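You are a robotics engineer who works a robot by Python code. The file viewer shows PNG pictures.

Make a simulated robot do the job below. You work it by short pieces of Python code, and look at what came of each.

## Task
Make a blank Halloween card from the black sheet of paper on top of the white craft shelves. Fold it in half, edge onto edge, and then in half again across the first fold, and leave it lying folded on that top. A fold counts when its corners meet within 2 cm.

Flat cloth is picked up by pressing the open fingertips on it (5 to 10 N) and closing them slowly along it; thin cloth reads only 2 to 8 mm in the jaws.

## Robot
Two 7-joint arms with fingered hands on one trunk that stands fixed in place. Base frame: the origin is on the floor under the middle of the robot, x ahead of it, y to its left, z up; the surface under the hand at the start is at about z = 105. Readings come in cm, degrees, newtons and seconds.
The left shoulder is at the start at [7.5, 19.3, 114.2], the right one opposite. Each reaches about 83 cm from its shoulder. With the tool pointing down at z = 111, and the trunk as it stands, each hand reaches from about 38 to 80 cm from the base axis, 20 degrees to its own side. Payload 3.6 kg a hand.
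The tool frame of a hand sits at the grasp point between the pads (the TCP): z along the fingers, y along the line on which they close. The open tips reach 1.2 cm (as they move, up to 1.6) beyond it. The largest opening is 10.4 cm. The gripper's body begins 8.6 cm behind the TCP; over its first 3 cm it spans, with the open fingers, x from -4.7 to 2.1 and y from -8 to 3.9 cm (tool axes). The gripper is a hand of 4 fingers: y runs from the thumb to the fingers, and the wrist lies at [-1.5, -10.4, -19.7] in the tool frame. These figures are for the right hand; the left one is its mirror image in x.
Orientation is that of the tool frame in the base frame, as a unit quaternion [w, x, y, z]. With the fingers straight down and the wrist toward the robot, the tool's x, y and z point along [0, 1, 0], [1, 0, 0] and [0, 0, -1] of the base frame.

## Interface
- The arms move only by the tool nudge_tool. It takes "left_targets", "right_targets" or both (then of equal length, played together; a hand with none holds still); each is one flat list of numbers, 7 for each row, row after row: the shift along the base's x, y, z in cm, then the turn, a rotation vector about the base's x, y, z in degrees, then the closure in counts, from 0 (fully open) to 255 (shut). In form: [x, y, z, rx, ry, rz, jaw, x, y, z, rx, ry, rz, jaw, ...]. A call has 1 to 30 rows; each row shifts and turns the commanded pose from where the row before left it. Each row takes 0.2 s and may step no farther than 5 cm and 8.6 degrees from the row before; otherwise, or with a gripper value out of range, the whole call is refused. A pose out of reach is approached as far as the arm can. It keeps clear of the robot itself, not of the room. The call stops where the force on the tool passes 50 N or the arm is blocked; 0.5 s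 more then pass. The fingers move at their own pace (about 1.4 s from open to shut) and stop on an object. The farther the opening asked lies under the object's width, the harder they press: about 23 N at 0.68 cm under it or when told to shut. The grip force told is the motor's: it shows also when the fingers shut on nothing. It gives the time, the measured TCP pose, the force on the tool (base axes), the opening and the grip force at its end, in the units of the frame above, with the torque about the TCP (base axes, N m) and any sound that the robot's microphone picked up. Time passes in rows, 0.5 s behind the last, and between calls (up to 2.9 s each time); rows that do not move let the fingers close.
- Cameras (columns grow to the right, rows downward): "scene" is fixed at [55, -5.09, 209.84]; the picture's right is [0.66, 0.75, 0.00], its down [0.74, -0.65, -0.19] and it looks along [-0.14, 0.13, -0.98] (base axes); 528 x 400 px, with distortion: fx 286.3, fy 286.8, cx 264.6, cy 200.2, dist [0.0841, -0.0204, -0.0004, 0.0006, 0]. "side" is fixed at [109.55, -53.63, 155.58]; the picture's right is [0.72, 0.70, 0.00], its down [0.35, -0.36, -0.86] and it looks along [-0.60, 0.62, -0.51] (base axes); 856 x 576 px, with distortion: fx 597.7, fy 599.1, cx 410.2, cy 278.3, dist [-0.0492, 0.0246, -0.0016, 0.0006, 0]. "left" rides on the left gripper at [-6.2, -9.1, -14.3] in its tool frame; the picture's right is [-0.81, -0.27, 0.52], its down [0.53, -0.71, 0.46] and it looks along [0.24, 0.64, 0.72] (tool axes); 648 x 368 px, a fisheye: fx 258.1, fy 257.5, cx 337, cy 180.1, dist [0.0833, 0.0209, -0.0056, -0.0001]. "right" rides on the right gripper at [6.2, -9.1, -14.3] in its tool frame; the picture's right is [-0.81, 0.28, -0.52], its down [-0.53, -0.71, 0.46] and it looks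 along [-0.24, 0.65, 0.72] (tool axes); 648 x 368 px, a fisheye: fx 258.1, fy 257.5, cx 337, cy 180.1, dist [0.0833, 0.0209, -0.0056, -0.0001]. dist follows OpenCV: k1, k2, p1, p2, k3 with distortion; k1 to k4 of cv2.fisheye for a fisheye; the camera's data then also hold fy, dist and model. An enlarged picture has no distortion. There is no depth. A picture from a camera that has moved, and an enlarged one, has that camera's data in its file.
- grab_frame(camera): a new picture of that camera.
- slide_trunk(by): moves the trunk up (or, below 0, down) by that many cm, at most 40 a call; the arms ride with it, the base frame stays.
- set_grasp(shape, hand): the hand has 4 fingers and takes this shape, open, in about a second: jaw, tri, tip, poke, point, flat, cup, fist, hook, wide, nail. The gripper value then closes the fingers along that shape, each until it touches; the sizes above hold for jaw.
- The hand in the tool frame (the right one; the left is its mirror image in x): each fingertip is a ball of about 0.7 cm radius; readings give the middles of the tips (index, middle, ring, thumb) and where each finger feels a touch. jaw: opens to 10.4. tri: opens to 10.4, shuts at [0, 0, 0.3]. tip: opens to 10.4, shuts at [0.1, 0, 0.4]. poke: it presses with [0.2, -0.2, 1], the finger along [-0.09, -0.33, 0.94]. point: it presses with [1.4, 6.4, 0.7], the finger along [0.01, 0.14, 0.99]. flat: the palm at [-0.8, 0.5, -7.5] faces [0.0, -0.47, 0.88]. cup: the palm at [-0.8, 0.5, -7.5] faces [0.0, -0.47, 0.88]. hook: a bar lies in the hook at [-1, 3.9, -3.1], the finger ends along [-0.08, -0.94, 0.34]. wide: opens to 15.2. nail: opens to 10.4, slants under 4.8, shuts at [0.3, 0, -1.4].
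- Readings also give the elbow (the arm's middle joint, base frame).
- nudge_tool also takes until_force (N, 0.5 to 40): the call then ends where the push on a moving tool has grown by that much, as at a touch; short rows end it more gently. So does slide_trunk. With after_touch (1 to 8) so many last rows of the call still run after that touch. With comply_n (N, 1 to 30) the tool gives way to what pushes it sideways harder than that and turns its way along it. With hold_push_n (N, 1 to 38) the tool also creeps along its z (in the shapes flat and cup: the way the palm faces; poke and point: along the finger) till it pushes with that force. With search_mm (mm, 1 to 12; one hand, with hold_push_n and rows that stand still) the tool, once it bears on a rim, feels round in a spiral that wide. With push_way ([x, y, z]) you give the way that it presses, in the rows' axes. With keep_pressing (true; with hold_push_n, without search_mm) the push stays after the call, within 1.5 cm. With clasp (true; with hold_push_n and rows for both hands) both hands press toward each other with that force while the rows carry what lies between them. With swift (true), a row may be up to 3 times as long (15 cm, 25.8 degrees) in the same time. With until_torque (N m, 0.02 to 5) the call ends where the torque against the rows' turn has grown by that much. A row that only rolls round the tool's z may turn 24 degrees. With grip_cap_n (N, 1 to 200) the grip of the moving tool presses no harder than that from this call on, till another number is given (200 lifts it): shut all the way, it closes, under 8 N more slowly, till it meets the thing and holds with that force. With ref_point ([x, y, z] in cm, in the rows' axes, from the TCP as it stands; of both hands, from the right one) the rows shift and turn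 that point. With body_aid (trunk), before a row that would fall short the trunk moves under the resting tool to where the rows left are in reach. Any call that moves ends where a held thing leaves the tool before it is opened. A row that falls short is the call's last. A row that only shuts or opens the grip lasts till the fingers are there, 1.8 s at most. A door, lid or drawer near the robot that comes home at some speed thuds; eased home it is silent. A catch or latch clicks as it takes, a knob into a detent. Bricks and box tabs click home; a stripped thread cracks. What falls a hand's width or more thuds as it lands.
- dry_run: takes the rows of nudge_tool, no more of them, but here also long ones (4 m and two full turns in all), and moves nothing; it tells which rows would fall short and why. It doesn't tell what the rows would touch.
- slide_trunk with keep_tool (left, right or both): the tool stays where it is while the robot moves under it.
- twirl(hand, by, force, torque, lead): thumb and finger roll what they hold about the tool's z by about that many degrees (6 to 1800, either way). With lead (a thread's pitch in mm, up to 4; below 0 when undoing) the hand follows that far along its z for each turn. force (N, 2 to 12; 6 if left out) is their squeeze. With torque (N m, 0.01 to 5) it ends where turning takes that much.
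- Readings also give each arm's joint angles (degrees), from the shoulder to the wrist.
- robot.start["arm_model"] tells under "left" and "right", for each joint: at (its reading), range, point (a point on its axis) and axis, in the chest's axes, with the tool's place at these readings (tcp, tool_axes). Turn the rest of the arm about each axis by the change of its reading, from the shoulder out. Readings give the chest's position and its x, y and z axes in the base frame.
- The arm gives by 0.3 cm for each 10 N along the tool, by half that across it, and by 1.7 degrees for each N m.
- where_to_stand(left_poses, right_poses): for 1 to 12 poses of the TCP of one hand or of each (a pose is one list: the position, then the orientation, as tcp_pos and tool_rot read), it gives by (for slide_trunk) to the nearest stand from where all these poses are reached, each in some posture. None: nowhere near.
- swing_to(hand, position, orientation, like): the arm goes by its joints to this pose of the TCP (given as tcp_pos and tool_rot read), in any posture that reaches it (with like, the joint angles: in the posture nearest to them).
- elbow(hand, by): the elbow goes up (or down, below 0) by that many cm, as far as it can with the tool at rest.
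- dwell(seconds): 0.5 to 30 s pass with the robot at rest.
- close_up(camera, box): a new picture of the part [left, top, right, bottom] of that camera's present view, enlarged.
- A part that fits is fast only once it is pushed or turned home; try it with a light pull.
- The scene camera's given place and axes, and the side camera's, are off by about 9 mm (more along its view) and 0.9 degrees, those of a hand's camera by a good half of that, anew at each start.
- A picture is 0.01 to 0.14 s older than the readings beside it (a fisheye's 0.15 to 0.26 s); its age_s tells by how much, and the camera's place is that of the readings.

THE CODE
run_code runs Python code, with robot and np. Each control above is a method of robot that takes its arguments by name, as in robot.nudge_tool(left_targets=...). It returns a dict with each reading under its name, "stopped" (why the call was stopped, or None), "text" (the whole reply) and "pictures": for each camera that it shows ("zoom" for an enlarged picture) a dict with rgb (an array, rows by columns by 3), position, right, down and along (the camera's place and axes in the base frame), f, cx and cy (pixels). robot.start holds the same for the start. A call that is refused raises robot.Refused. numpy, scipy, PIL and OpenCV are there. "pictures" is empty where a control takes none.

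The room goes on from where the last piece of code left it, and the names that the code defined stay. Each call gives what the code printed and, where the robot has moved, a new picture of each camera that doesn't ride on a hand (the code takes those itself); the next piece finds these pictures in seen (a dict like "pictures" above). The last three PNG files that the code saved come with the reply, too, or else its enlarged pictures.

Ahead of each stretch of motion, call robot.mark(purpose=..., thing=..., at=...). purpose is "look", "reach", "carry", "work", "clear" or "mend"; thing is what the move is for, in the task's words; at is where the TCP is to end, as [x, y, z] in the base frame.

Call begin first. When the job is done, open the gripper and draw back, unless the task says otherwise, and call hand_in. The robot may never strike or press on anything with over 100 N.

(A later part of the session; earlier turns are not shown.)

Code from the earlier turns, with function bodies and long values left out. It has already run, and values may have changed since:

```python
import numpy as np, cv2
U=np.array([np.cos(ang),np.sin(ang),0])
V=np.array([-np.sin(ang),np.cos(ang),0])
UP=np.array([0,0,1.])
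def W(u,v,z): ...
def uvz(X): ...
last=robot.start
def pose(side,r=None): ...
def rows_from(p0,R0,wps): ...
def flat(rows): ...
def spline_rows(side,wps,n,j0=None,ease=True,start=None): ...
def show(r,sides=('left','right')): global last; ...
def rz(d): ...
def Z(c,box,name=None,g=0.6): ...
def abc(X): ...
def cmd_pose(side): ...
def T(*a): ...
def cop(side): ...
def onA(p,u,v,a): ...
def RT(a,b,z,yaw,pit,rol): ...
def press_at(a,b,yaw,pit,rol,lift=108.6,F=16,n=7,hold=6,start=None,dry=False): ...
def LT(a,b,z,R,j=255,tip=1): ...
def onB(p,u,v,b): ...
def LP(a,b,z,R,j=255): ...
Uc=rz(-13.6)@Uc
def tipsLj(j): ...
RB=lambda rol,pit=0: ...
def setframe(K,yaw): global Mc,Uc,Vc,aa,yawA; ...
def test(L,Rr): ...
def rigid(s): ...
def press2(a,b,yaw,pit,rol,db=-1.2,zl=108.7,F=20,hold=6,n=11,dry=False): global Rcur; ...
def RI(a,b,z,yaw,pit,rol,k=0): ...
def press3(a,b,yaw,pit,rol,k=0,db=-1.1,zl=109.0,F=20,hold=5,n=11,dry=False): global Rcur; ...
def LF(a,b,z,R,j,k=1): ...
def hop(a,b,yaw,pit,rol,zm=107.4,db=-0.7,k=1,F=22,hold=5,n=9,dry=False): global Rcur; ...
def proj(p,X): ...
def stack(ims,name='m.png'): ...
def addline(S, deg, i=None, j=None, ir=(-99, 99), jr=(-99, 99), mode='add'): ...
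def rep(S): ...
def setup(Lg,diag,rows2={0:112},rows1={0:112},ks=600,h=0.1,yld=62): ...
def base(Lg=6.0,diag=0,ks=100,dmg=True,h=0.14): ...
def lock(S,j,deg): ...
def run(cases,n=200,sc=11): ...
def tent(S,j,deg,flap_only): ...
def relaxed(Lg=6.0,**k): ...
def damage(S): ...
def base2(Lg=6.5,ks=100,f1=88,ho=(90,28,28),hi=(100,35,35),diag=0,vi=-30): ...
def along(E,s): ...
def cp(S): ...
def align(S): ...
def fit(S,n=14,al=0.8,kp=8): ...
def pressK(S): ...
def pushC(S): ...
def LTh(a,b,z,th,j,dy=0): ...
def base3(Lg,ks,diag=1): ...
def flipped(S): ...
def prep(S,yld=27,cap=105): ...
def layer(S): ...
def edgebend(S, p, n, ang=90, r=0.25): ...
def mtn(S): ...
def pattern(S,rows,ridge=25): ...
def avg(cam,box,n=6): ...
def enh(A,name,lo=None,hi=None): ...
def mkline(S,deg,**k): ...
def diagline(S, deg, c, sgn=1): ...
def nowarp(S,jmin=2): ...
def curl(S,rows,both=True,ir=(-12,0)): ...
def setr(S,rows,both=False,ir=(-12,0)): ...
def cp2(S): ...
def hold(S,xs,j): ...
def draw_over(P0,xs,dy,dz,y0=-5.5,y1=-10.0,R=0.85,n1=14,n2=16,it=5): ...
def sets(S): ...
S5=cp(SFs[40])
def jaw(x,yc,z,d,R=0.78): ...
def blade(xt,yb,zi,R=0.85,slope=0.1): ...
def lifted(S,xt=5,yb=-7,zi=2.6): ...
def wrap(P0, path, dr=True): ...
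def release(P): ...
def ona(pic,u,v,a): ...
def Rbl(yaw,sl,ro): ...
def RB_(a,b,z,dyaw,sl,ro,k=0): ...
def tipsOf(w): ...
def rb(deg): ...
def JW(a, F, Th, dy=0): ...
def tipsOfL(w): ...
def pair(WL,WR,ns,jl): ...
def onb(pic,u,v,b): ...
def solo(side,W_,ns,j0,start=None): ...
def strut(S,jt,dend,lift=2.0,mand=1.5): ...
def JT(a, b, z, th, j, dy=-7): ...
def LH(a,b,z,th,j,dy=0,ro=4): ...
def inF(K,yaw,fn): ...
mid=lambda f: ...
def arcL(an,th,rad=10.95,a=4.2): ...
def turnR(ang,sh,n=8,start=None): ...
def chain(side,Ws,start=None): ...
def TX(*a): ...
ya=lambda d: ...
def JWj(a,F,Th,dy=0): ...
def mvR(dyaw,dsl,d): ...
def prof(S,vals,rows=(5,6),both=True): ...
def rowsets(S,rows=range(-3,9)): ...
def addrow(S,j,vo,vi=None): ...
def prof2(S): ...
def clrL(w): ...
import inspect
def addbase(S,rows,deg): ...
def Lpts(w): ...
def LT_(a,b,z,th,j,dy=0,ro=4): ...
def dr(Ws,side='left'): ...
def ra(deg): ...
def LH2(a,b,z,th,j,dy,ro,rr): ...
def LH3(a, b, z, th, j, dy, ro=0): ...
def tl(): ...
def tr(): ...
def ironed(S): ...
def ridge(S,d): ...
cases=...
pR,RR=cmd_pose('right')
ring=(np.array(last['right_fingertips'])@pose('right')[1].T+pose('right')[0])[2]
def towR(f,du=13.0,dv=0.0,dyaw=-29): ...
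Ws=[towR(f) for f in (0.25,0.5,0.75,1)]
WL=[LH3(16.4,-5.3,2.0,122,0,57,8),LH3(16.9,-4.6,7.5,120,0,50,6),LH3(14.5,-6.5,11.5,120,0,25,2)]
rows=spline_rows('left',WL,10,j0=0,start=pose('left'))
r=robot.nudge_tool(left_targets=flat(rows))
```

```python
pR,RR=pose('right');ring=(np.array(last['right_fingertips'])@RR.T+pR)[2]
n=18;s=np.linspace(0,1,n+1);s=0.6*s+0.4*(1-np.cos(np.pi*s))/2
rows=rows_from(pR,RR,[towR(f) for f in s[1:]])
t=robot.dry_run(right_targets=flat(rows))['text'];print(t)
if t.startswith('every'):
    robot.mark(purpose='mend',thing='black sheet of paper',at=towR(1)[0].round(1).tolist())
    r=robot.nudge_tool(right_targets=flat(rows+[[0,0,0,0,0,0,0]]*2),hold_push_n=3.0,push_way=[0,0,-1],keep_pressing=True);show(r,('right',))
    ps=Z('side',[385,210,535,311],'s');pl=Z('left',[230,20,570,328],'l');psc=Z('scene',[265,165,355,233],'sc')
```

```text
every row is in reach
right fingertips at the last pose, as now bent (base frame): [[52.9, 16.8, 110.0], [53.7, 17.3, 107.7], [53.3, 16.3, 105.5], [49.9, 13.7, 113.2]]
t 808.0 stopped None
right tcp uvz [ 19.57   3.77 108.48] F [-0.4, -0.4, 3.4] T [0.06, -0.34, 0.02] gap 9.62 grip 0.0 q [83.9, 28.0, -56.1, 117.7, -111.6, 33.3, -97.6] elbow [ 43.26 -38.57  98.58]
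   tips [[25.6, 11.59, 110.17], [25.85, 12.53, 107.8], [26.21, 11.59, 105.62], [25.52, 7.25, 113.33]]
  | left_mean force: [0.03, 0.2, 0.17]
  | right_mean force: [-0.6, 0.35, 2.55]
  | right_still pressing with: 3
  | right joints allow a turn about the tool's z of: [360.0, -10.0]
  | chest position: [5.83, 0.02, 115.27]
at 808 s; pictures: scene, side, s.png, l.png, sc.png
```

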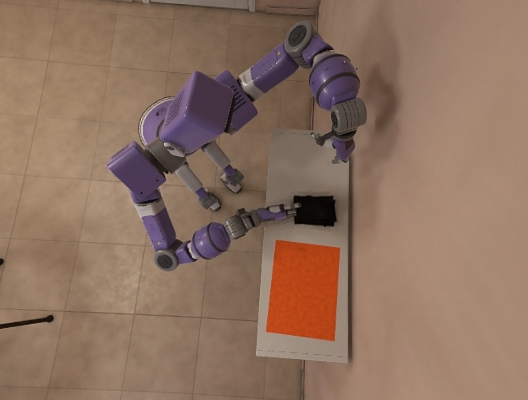

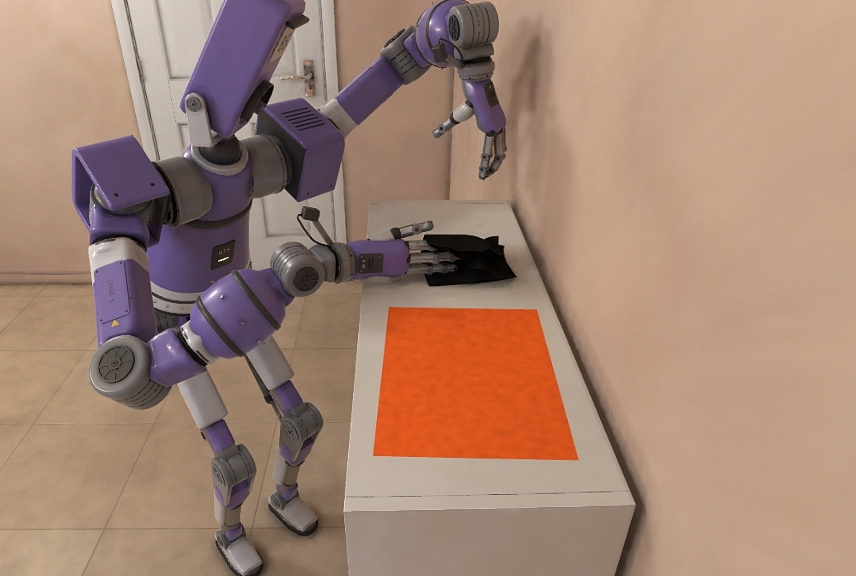

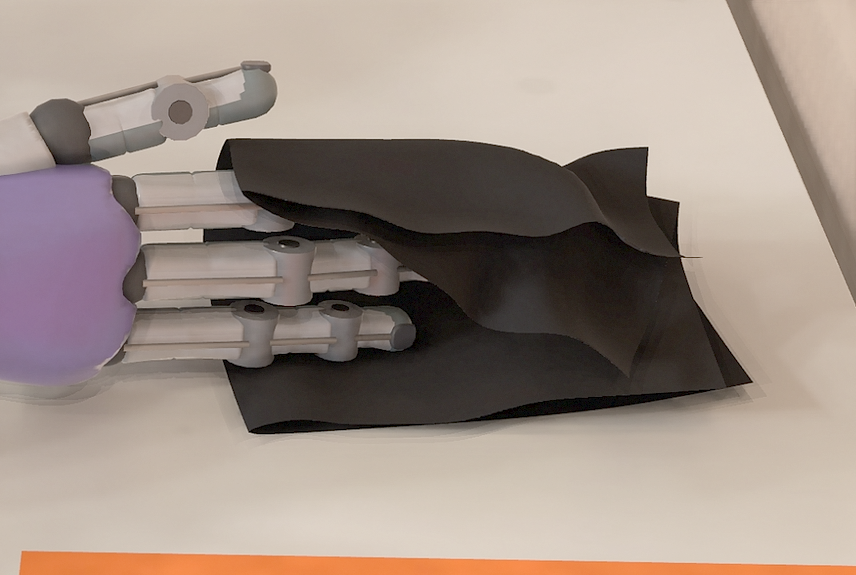

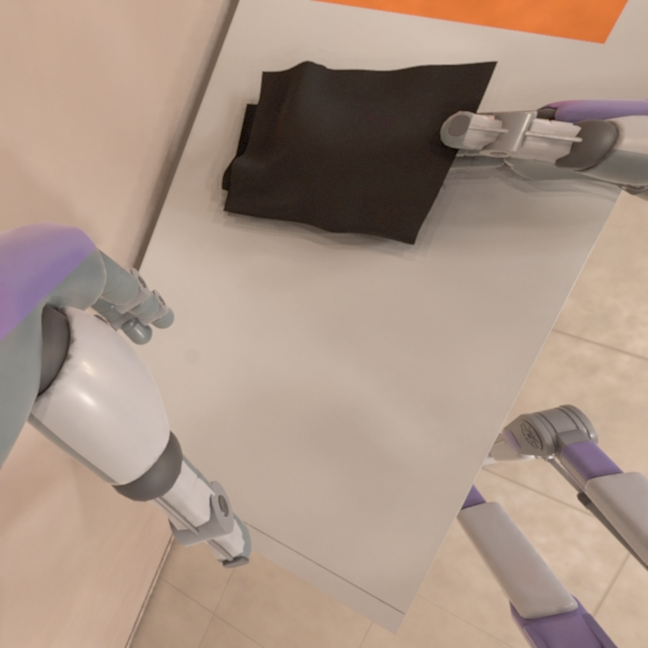

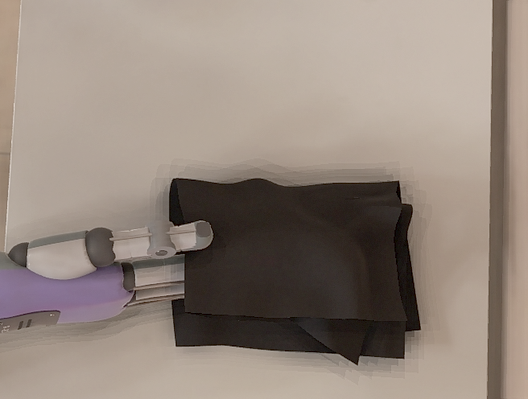

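```python
setframe(W(21.0,5.5,105)[:2],47.3)
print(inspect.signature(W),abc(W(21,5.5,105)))
print('M1',T((ps,250,432),(psc,175,346)))
print('M2',T((ps,243,191),(pl,497,61),(psc,186,312)))
print('A',T((ps,725,387),(psc,404,358)))
print('D',T((ps,752,382),(psc,420,329)))
print('B',T((ps,630,378),(psc,358,365)))
print('C',T((ps,702,257),(psc,407,320),(pl,262,71)))
print('K',T((pl,414,244),(psc,174,179)))
print('Hf',T((pl,224,210),(psc,399,181)),T((ps,648,147),(psc,399,181)),T((ps,648,147),(psc,402,200)),T((ps,648,147),(pl,224,210)))
print('in far',T((ps,679,202),(psc,413,205)),T((ps,679,202),(pl,222,187)))
print('pleat',T((ps,480,325),(psc,292,318)))
print(tl(),tr())
psc2=Z('scene',[312,188,342,232],'sc2',0.4)
pl2=Z('left',[335,55,425,145],'l2',0.4)
```

```text
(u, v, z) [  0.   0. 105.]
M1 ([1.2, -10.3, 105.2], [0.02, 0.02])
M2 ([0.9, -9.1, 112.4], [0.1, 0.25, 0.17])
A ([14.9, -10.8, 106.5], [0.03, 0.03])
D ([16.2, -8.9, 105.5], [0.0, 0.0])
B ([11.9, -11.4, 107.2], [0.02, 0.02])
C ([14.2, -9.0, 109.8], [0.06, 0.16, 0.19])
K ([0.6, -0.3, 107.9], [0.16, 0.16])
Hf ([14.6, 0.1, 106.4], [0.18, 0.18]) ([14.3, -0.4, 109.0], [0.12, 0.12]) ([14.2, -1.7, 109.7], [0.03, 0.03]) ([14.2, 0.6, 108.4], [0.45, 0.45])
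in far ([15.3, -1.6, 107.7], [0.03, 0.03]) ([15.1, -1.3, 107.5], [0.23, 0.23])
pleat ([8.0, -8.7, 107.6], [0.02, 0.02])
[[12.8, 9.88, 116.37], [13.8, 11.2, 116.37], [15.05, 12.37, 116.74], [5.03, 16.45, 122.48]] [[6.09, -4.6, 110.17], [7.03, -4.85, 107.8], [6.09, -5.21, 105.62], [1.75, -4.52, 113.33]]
at 808 s; pictures: sc2.png, l2.png
```

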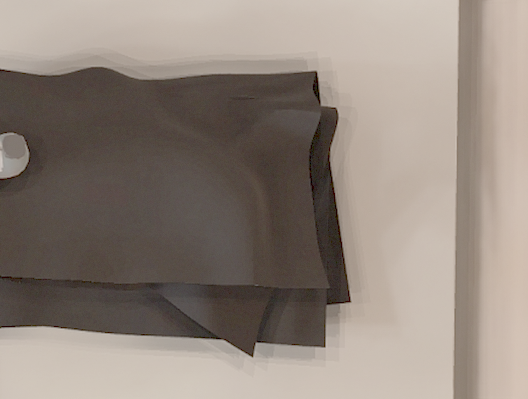

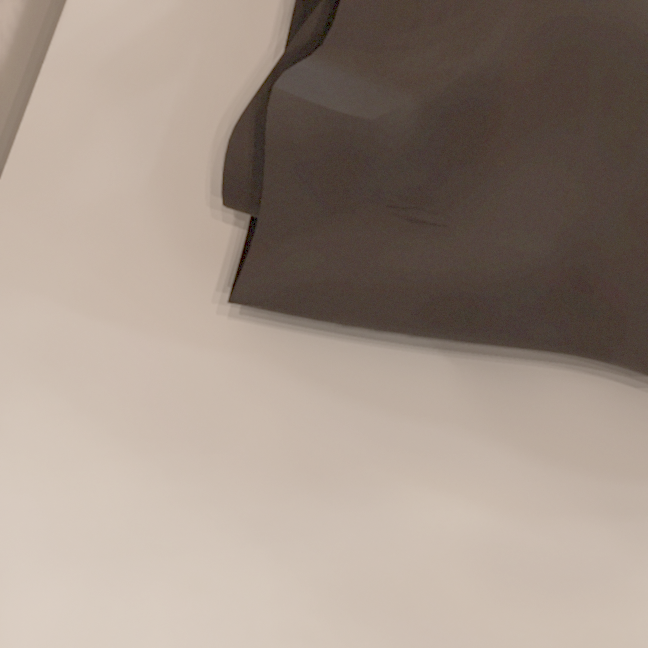

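```python
print([onb(ps,u,v,-8.8) for u,v in [(365,232),(420,270),(455,305),(480,325)]])
print([onb(ps,u,v,-10.5) for u,v in [(300,423),(400,424),(480,420),(560,400),(650,393)]])
Wa=[LH(9,0,12.5,127,0,25,0),LH(4.5,-10.5,10.0,135,0,2,0),LH(3.9,-11.6,4.0,138,0,0,0),LH(3.9,-10.4,2.4,138,0,0,0),LH(3.9,-8.7,2.3,138,0,0,0)]
for w in Wa: print(tipsOfL(w),Lpts(w),clrL(w))
def arcpt(phi,rad,th,a=3.9,j=0,c=(0.3,1.8)): return LH(a,c[0]-rad*np.cos(np.radians(phi)),c[1]+rad*np.sin(np.radians(phi)),th,j,0,0)
Wb=[arcpt(30,9.2,138),arcpt(60,9.0,125),arcpt(90,8.8,110),arcpt(120,8.8,102),arcpt(150,9.0,98),LH(3.9,9.6,0.9,96,0,0,0)]
for w in Wb: print(tipsOfL(w),Lpts(w))
print(dr(Wa+Wb))
```

```text
[[4.5, -8.8, 110.8], [6.2, -8.8, 109.5], [7.2, -8.8, 108.3], [8.0, -8.8, 107.6]]
[[2.6, -10.5, 105.5], [5.5, -10.5, 105.4], [7.8, -10.5, 105.4], [10.1, -10.5, 106.0], [12.8, -10.5, 106.2]]
[[9.0, 0.0, 117.5], [10.5, 0.8, 117.4], [12.2, 1.2, 117.7], [5.6, 8.8, 124.7]] {'cam': [2.6, 0.5, 138.2], 'wrist': [10.5, 1.8, 143.3]} {'wrist': 16.0, 'body1': 20.9, 'body2': 21.7, 'pip': 20.6, 'body3': 17.6}
[[4.5, -10.5, 115.0], [6.2, -10.4, 114.9], [7.9, -10.7, 115.1], [4.8, -2.1, 123.5]] {'cam': [-1.1, -10.4, 135.9], 'wrist': [6.7, -13.0, 140.7]} {'wrist': 12.2, 'body1': 15.5, 'body2': 15.5, 'pip': 14.6, 'body3': 15.2}
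[[3.9, -11.6, 109.0], [5.6, -11.5, 108.9], [7.3, -11.9, 109.1], [4.5, -3.7, 117.9]] {'cam': [-1.7, -12.4, 129.9], 'wrist': [6.0, -15.6, 134.5]} {'wrist': 11.5, 'body1': 14.7, 'body2': 14.7, 'pip': 13.8, 'body3': 14.7}
[[3.9, -10.4, 107.4], [5.6, -10.3, 107.3], [7.3, -10.7, 107.5], [4.5, -2.5, 116.3]] {'cam': [-1.7, -11.2, 128.3], 'wrist': [6.0, -14.4, 132.9]} {'wrist': 11.5, 'body1': 14.7, 'body2': 14.7, 'pip': 13.8, 'body3': 14.7}
[[3.9, -8.7, 107.3], [5.6, -8.6, 107.2], [7.3, -9.0, 107.4], [4.5, -0.8, 116.2]] {'cam': [-1.7, -9.5, 128.2], 'wrist': [6.0, -12.7, 132.8]} {'wrist': 11.5, 'body1': 14.7, 'body2': 14.7, 'pip': 13.8, 'body3': 14.7}
[[3.9, -7.7, 111.4], [5.6, -7.6, 111.3], [7.3, -8.0, 111.5], [4.5, 0.2, 120.3]] {'cam': [-1.7, -8.5, 132.3], 'wrist': [6.0, -11.6, 136.9]}
[[3.9, -4.2, 114.6], [5.6, -4.1, 114.5], [7.3, -4.5, 114.8], [4.5, 5.5, 121.5]] {'cam': [-1.7, -0.3, 135.2], 'wrist': [6.0, -2.3, 140.3]}
[[3.9, 0.3, 115.6], [5.6, 0.3, 115.5], [7.3, 0.1, 115.8], [4.5, 11.4, 119.8]] {'cam': [-1.7, 9.4, 134.4], 'wrist': [6.0, 8.8, 140.0]}
[[3.9, 4.7, 114.4], [5.6, 4.7, 114.3], [7.3, 4.5, 114.7], [4.5, 16.3, 117.0]] {'cam': [-1.7, 16.3, 131.8], 'wrist': [6.0, 16.5, 137.4]}
[[3.9, 8.1, 111.3], [5.6, 8.1, 111.2], [7.3, 8.0, 111.6], [4.5, 19.9, 113.1]] {'cam': [-1.7, 20.9, 127.8], 'wrist': [6.0, 21.5, 133.4]}
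[[3.9, 9.6, 105.9], [5.6, 9.6, 105.8], [7.3, 9.5, 106.2], [4.5, 21.4, 107.2]] {'cam': [-1.7, 23.0, 122.0], 'wrist': [6.0, 23.7, 127.5]}
left hand would fall short: row 2, 3, 4, 5, 6, 7 (row 2: joint 2, 6 at its end (1 is at the shoulder); short by 8.8 cm and 19.0 degrees; another posture of the arm reaches the last pose; with body_aid the robot looks for a place from which the rows are in reac
at 808 s; pictures: scene, side
```

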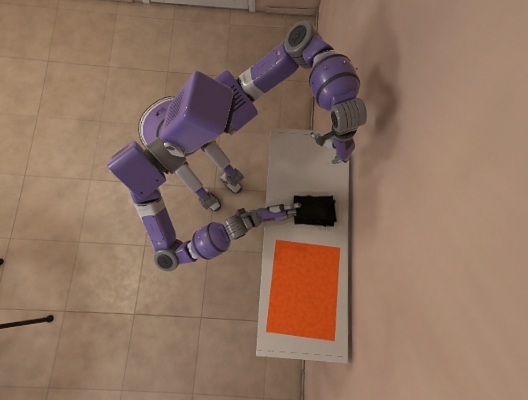

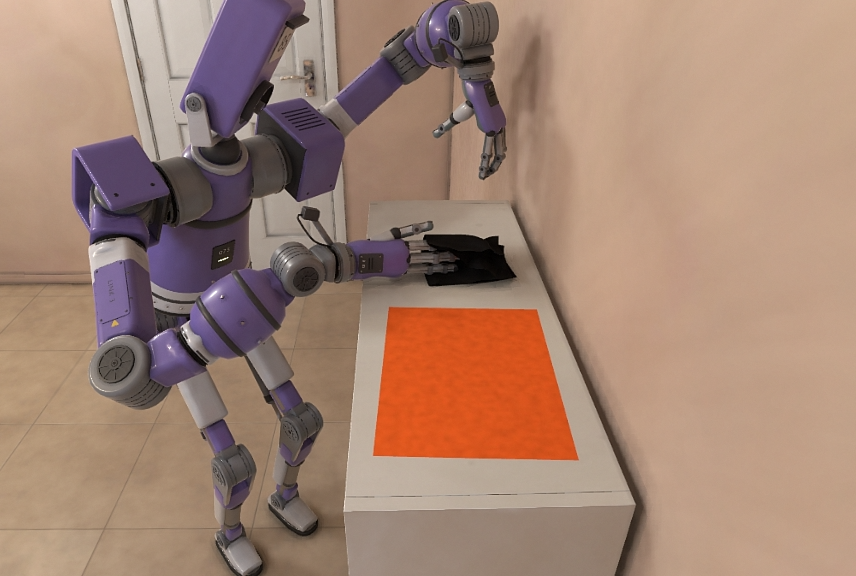

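```python
Wt=[LH(6,-4,12,95,0,10,0),LH(4.5,-14,8,92,0,0,0),LH(4.5,-14,1.5,92,0,0,0)]
print(dr(Wt)); print(dr([LH(6,-4,12,100,0,10,0),LH(4.5,-14,8,103,0,0,0),LH(4.5,-14,1.5,103,0,0,0)]))
robot.mark(purpose='mend',thing='black sheet of paper',at=pose('left')[0].round(1).tolist())
r=robot.set_grasp(shape='hook',hand='left');show(r)
tipsH=np.array(last['left_fingertips']);print(tipsH)
ps=Z('side',[420,60,560,200],'s');pl=Z('left',[150,20,570,368],'l')
```

```text
every row is in reach
every row is in reach
t 809.8 stopped None
left tcp uvz [  7.73  14.78 119.72] F [0.1, 0.1, 0.6] T [0.02, 0.05, -0.04] gap 3.99 grip 0.0 q [7.7, 127.8, 46.4, 90.1, 120.1, -101.0, 35.6] elbow [-17.83   6.29 132.88]
   tips [[10.69, 17.28, 119.44], [9.27, 18.44, 118.53], [7.77, 19.46, 119.34], [15.59, 16.79, 120.75]]
right tcp uvz [ 19.76   3.86 108.39] F [0.5, 0.8, 1.9] T [0.02, -0.27, 0.0] gap 9.62 grip 0.0 q [83.9, 28.0, -56.0, 117.6, -111.7, 33.3, -97.6] elbow [ 43.26 -38.57  98.58]
   tips [[25.79, 11.67, 110.09], [26.04, 12.62, 107.73], [26.4, 11.68, 105.54], [25.7, 7.34, 113.25]]
  | right_still pressing with: 3
  | chest position: [5.84, 0.02, 115.27]
[[-0.83  3.41 -1.68]
 [ 0.97  3.94 -0.85]
 [ 2.81  3.48 -1.45]
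 [-4.96  4.94 -4.24]]
at 810 s; pictures: scene, side, s.png, l.png
```

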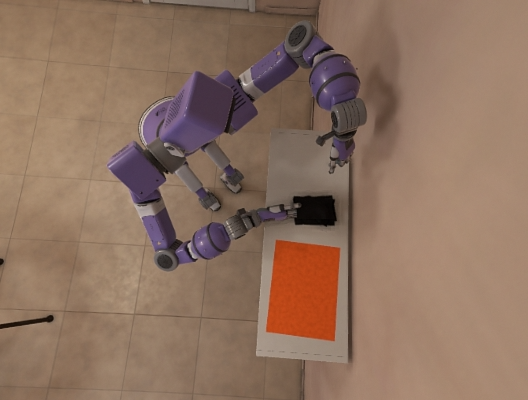

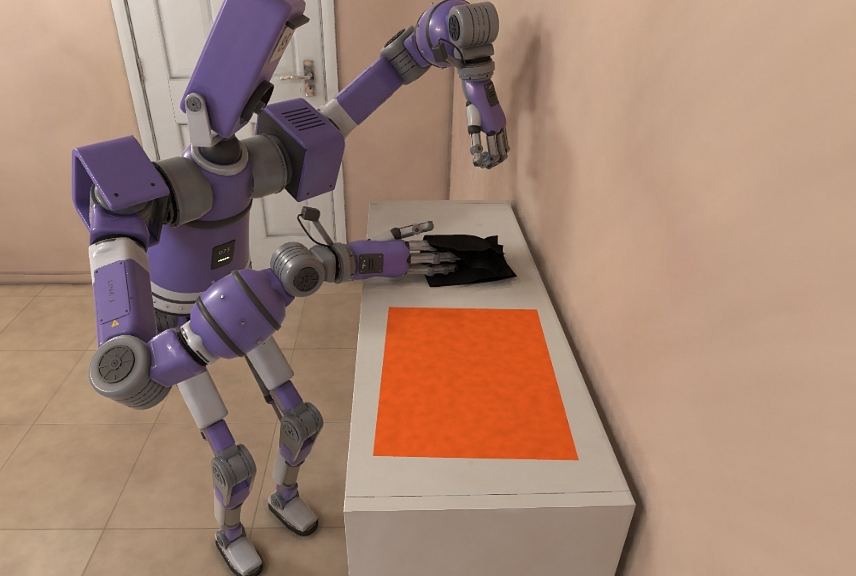

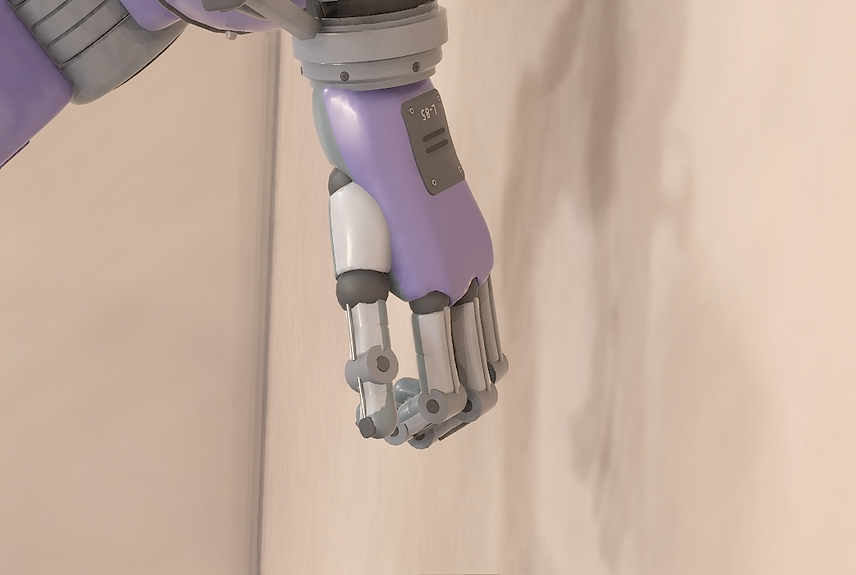

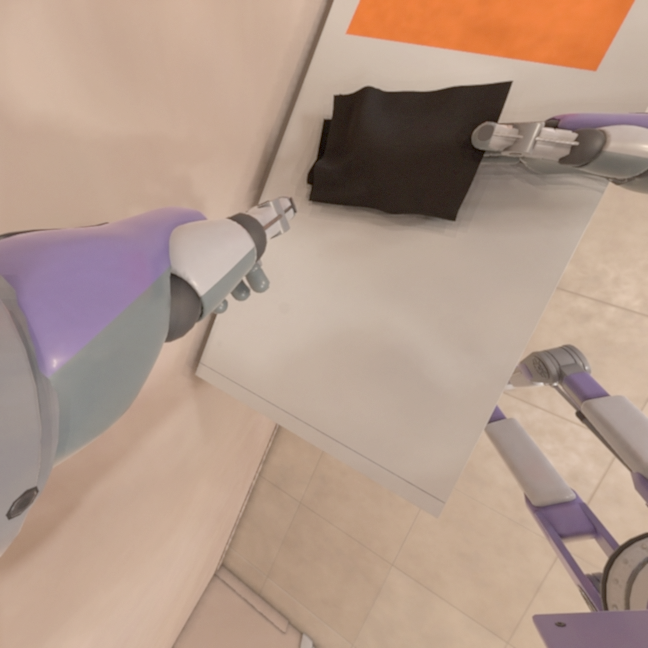

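```python
robot.mark(purpose='mend',thing='black sheet of paper',at=pose('left')[0].round(1).tolist())
r=robot.set_grasp(shape='jaw',hand='left');show(r,('left',))
for th in (104,108,113):
    Wa=[LH(9,0,12.5,112,0,25,0),LH(6.0,-10.8,10.0,th-4,0,2,0),LH(6.0,-12.2,4.0,th,0,0,0),LH(6.0,-11.2,1.8,th,0,0,0),LH(6.0,-7.8,1.8,th,0,0,0)]
    Wb=[arcpt(30,8.0,th,6),arcpt(60,8.0,th-4,6),arcpt(90,8.0,100,6),arcpt(120,8.2,98,6),arcpt(150,8.5,97,6),LH(6,9.0,0.9,96,0,0,0)]
    print(th,dr(Wa+Wb))
for w in Wa+Wb: print(tipsOfL(w),Lpts(w))
```

```text
t 810.7 stopped None
left tcp uvz [  7.73  14.78 119.72] F [0.0, 0.2, -0.3] T [-0.02, 0.02, -0.01] gap 9.75 grip 0.0 q [7.7, 127.8, 46.4, 90.1, 120.1, -101.0, 35.6] elbow [-17.83   6.29 132.88]
   tips [[11.03, 18.32, 116.56], [9.69, 19.37, 116.53], [8.61, 20.55, 116.85], [5.34, 10.5, 122.03]]
  | right_still pressing with: 3
  | chest position: [5.84, 0.01, 115.27]
104 every row is in reach
108 every row is in reach
113 every row is in reach
[[9.0, 0.0, 117.5], [10.5, 0.8, 117.4], [12.2, 1.3, 117.7], [4.9, 10.2, 122.1]] {'cam': [0.4, 5.3, 136.7], 'wrist': [7.7, 7.8, 142.1]}
[[6.0, -10.8, 115.0], [7.7, -10.7, 114.9], [9.4, -10.9, 115.3], [6.2, 0.4, 119.0]] {'cam': [0.1, -1.6, 133.7], 'wrist': [7.8, -1.8, 139.2]}
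[[6.0, -12.2, 109.0], [7.7, -12.2, 108.9], [9.4, -12.4, 109.2], [6.6, -1.3, 113.7]] {'cam': [0.4, -4.1, 128.3], 'wrist': [8.1, -5.0, 133.8]}
[[6.0, -11.2, 106.8], [7.7, -11.2, 106.7], [9.4, -11.4, 107.0], [6.6, -0.3, 111.5]] {'cam': [0.4, -3.1, 126.1], 'wrist': [8.1, -4.0, 131.6]}
[[6.0, -7.8, 106.8], [7.7, -7.8, 106.7], [9.4, -8.0, 107.0], [6.6, 3.1, 111.5]] {'cam': [0.4, 0.3, 126.1], 'wrist': [8.1, -0.6, 131.6]}
[[6.0, -6.6, 110.8], [7.7, -6.6, 110.7], [9.4, -6.8, 111.0], [6.6, 4.3, 115.5]] {'cam': [0.4, 1.5, 130.1], 'wrist': [8.1, 0.6, 135.6]}
[[6.0, -3.7, 113.7], [7.7, -3.7, 113.6], [9.4, -3.9, 114.0], [6.6, 7.5, 117.7]] {'cam': [0.4, 5.7, 132.4], 'wrist': [8.1, 5.2, 137.9]}
[[6.0, 0.3, 114.8], [7.7, 0.3, 114.7], [9.4, 0.1, 115.1], [6.6, 12.0, 117.0]] {'cam': [0.4, 12.5, 131.8], 'wrist': [8.1, 12.9, 137.3]}
[[6.0, 4.4, 113.9], [7.7, 4.4, 113.8], [9.4, 4.3, 114.2], [6.6, 16.2, 115.7]] {'cam': [0.4, 17.2, 130.4], 'wrist': [8.1, 17.8, 136.0]}
[[6.0, 7.7, 111.0], [7.7, 7.7, 111.0], [9.4, 7.5, 111.3], [6.6, 19.5, 112.6]] {'cam': [0.4, 20.8, 127.4], 'wrist': [8.1, 21.4, 132.9]}
[[6.0, 9.0, 105.9], [7.7, 9.0, 105.8], [9.4, 8.9, 106.2], [6.6, 20.8, 107.2]] {'cam': [0.4, 22.4, 122.0], 'wrist': [8.1, 23.1, 127.5]}
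at 813 s; pictures: scene, side
```

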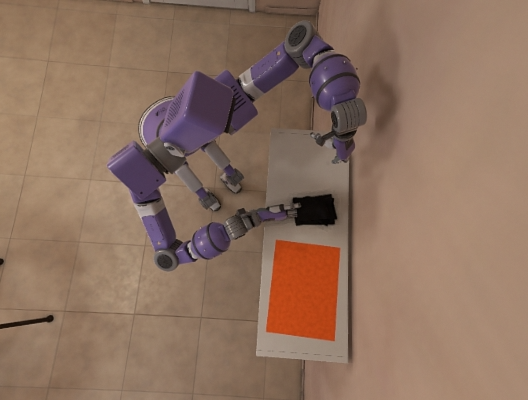

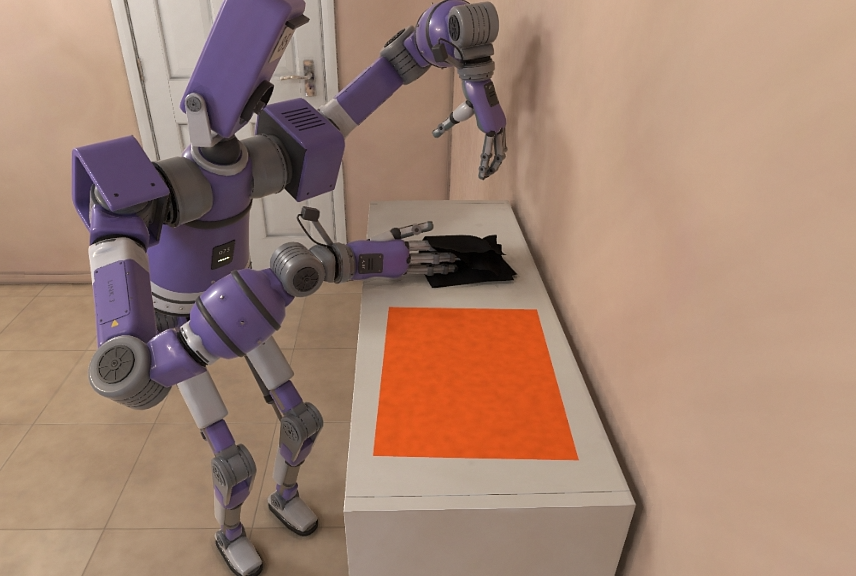

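```python
for th in (120,117,113):
    Wa=[LH(9,0,12.5,114,0,25,0),LH(6.0,-10.6,10.0,th-8,0,2,0),LH(6.0,-12.0,4.2,th,0,0,0),LH(6.0,-11.2,1.9,th,0,0,0),LH(6.0,-9.0,1.8,th,0,0,0)]
    rows=spline_rows('left',Wa,20,j0=0,start=cmd_pose('left'))
    t=robot.dry_run(left_targets=flat(rows))['text'];print(th,t[:200])
    if t.startswith('every'): break
thS=th
robot.mark(purpose='mend',thing='black sheet of paper',at=Wa[-1][0].round(1).tolist())
r=robot.nudge_tool(left_targets=flat(rows));show(r);print(tl(),tr())
ps=Z('side',[385,200,535,301],'s');pl=Z('left',[230,60,570,368],'l');pr_=Z('right',[200,20,480,230],'r')
```

```text
120 left hand would fall short: row 15, 16, 17 (row 15: joint 2 at its end (1 is at the shoulder); short by 0.9 cm and 2.0 degrees; another posture of the arm reaches the last pose; with body_aid the robo
117 left hand would fall short: row 16, 17 (row 16: joint 2 at its end (1 is at the shoulder); short by 1.0 cm and 1.0 degrees; another posture of the arm reaches the last pose; with body_aid the robot lo
113 every row is in reach
left fingertips at the last pose, as now bent (base frame): [[56.0, 13.7, 106.8], [57.2, 15.0, 106.6], [58.5, 16.0, 107.0], [48.5, 21.5, 111.5]]
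t 821.3 stopped None
left tcp uvz [ 24.84  12.05 109.31] F [0.1, -0.5, -0.5] T [0.0, 0.01, 0.02] gap 9.72 grip 0.1 q [-25.1, 139.9, 68.4, 85.9, 116.1, -80.1, -0.9] elbow [ -5.91  10.52 128.05]
   tips [[30.01, 11.51, 106.77], [30.06, 13.16, 106.6], [30.35, 14.8, 106.97], [19.25, 12.08, 111.54]]
right tcp uvz [ 19.73   3.81 108.38] F [-0.6, 0.4, 3.6] T [0.03, -0.36, 0.02] gap 9.62 grip 0.0 q [83.6, 28.1, -56.2, 117.6, -111.8, 33.1, -97.7] elbow [ 43.21 -38.55  98.69]
   tips [[25.76, 11.62, 110.08], [26.02, 12.57, 107.72], [26.46, 11.63, 105.54], [25.68, 7.29, 113.24]]
  | right_still pressing with: 3
  | left joints allow a turn about the tool's z of: [40.0, -60.0]
  | chest position: [5.76, 0.05, 115.31]
[[6.01, -9.01, 106.77], [7.66, -9.06, 106.6], [9.3, -9.35, 106.97], [6.58, 1.75, 111.54]] [[6.12, -4.76, 110.08], [7.07, -5.02, 107.72], [6.13, -5.46, 105.54], [1.79, -4.68, 113.24]]
at 824 s; pictures: scene, side, s.png, l.png, r.png
```

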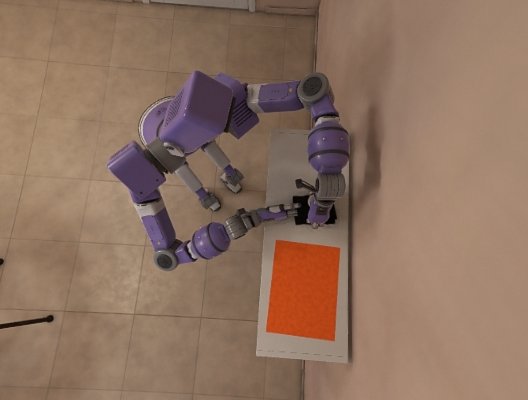

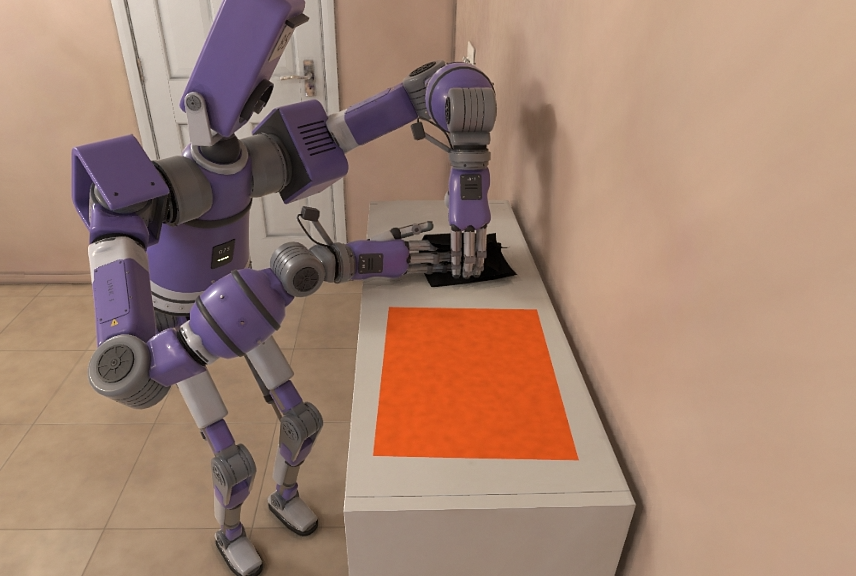

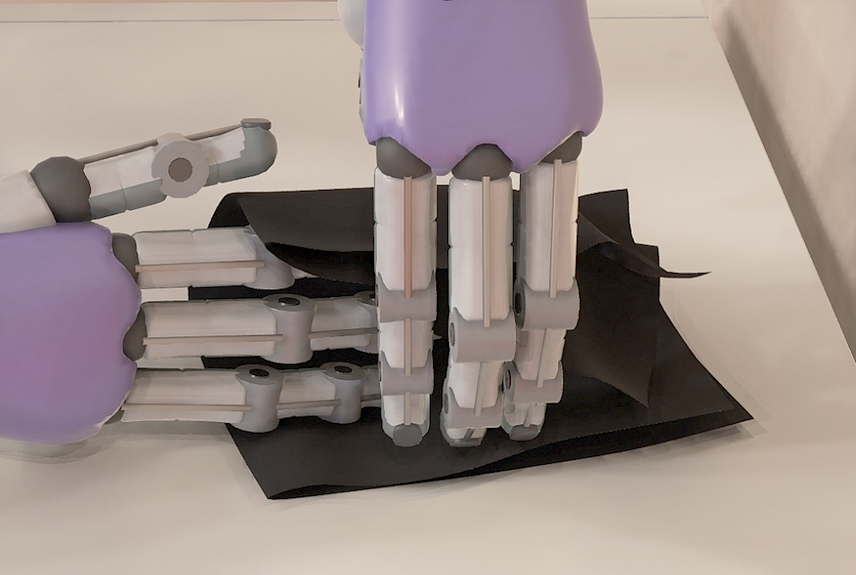

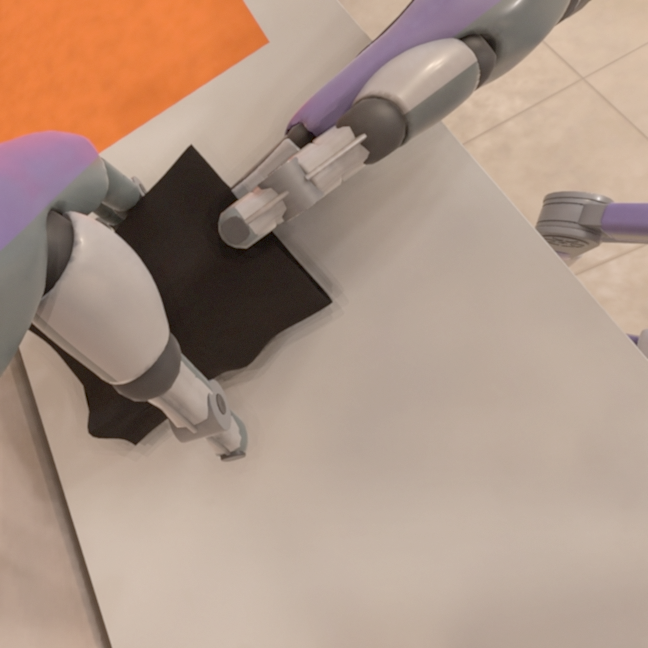

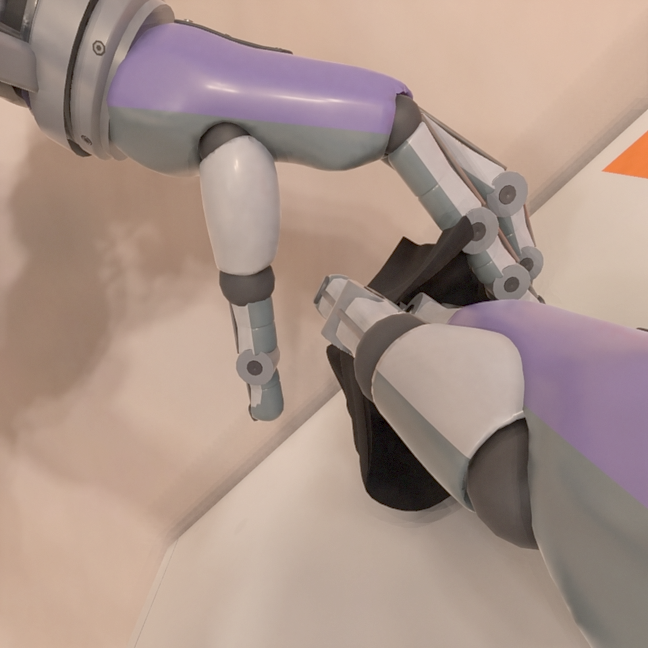

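```python
WL=[LH(5.9,-8.2,2.3,113,0,0,0),LH(5.9,-7.6,4.2,113,0,0,0)]
rows=solo('left',WL,[3,5],0)
robot.mark(purpose='mend',thing='black sheet of paper',at=WL[-1][0].round(1).tolist())
r=robot.nudge_tool(left_targets=flat(rows));show(r,('left',));print(tl(),tr())
ps=Z('side',[385,200,535,301],'s');pl=Z('left',[230,60,570,368],'l');pr_=Z('right',[200,20,480,230],'r')
```

```text
t 828.0 stopped None
left tcp uvz [ 23.35  12.01 111.69] F [0.3, 0.2, -0.2] T [-0.01, 0.02, -0.03] gap 9.72 grip 0.1 q [-22.1, 138.5, 68.9, 86.1, 117.6, -83.3, -1.5] elbow [ -6.94  10.4  129.17]
   tips [[28.52, 11.46, 109.15], [28.56, 13.11, 108.98], [28.85, 14.76, 109.35], [17.75, 12.04, 113.92]]
  | right_still pressing with: 3
  | left joints allow a turn about the tool's z of: [40.0, -70.0]
  | chest position: [5.77, 0.05, 115.31]
[[5.96, -7.52, 109.15], [7.61, -7.56, 108.98], [9.26, -7.85, 109.35], [6.54, 3.25, 113.92]] [[6.13, -4.8, 110.06], [7.07, -5.06, 107.7], [6.13, -5.5, 105.52], [1.8, -4.71, 113.23]]
at 830 s; pictures: scene, side, s.png, l.png, r.png
```

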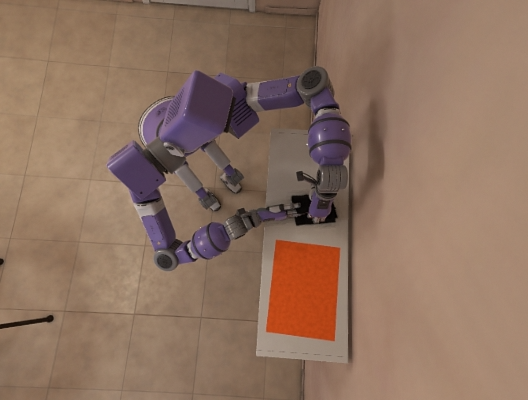

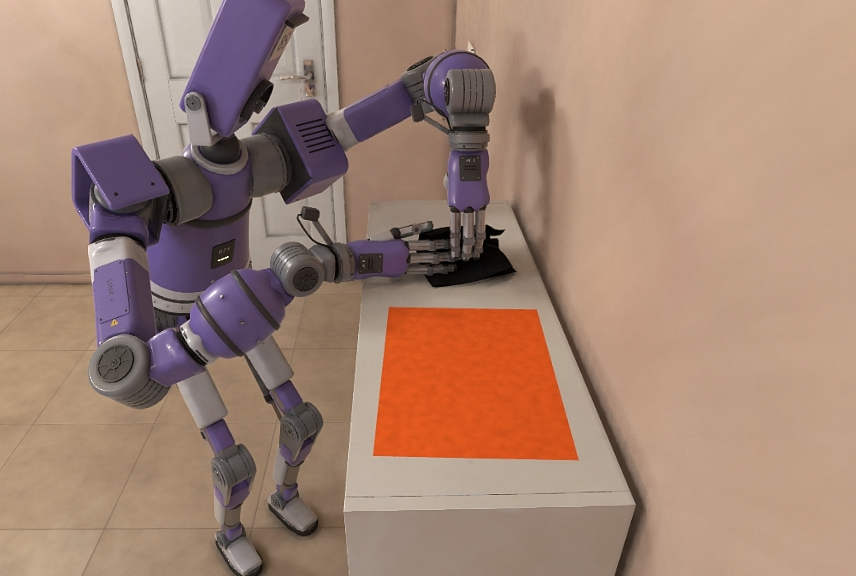

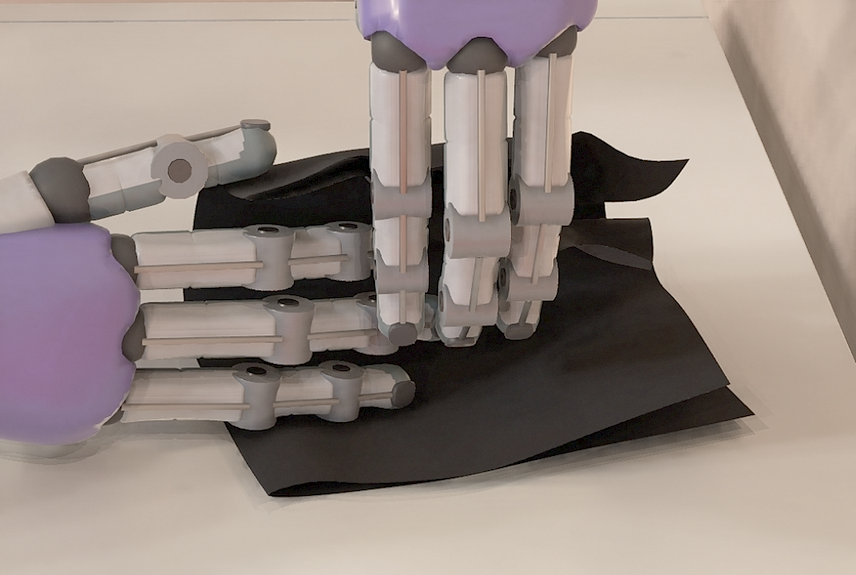

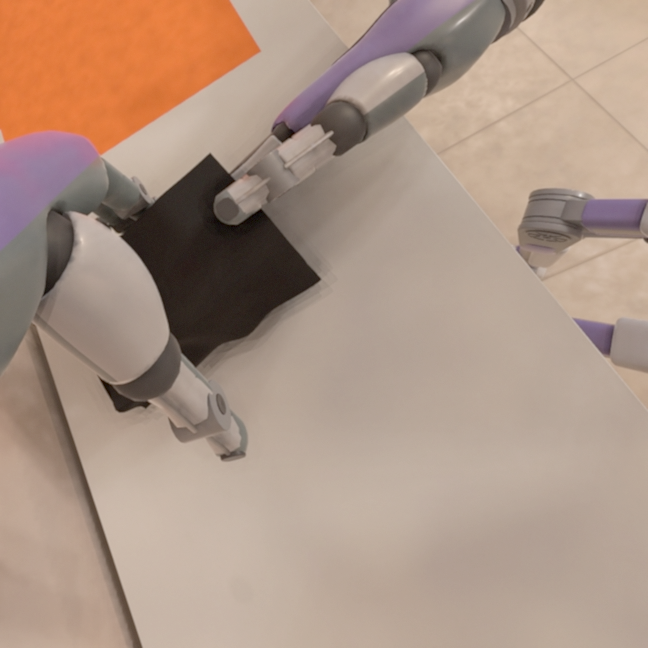

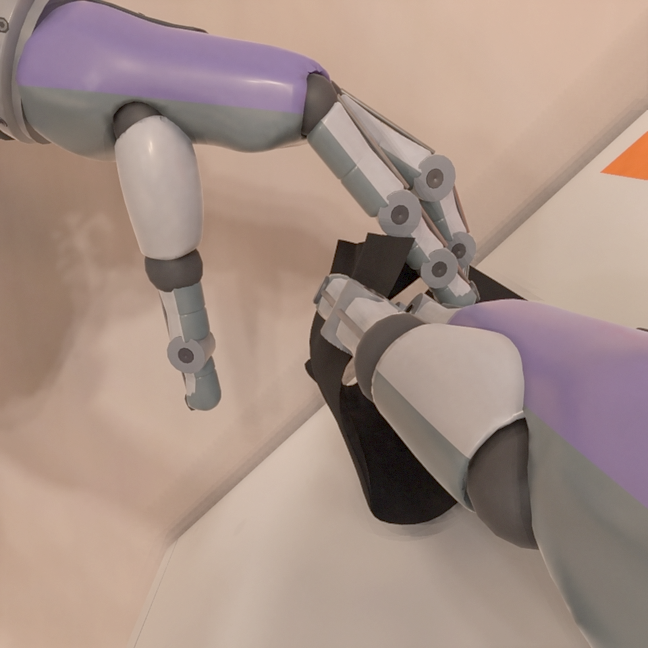

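```python
pR,RR=pose('right')
Ws=[(pR+UP*0.45-Uc*0.2,RR,0),(pR+UP*0.5-Uc*2.9,RR,0)]
rows=solo('right',Ws,[2,8],0,start=(pR,RR))
robot.mark(purpose='mend',thing='black sheet of paper',at=Ws[-1][0].round(1).tolist())
r=robot.nudge_tool(right_targets=flat(rows));show(r,('right',));print(tl(),tr())
ps=Z('side',[385,200,535,301],'s');pl=Z('left',[230,60,570,368],'l');pr_=Z('right',[200,20,480,230],'r')
```

```text
t 833.3 stopped None
right tcp uvz [ 19.52   0.98 108.86] F [-0.1, -1.0, 0.4] T [0.04, -0.02, -0.03] gap 9.62 grip 0.1 q [81.8, 32.2, -54.2, 123.8, -112.9, 34.5, -94.3] elbow [ 43.23 -40.85  98.55]
   tips [[25.59, 8.78, 110.45], [25.84, 9.7, 108.08], [26.26, 8.74, 105.91], [25.5, 4.47, 113.66]]
  | right joints allow a turn about the tool's z of: [360.0, -20.0]
  | chest position: [5.78, 0.06, 115.31]
[[5.99, -7.51, 109.15], [7.64, -7.55, 108.98], [9.28, -7.85, 109.35], [6.56, 3.25, 113.92]] [[3.28, -4.59, 110.45], [4.2, -4.84, 108.08], [3.24, -5.26, 105.91], [-1.03, -4.5, 113.66]]
at 836 s; pictures: scene, side, s.png, l.png, r.png
```

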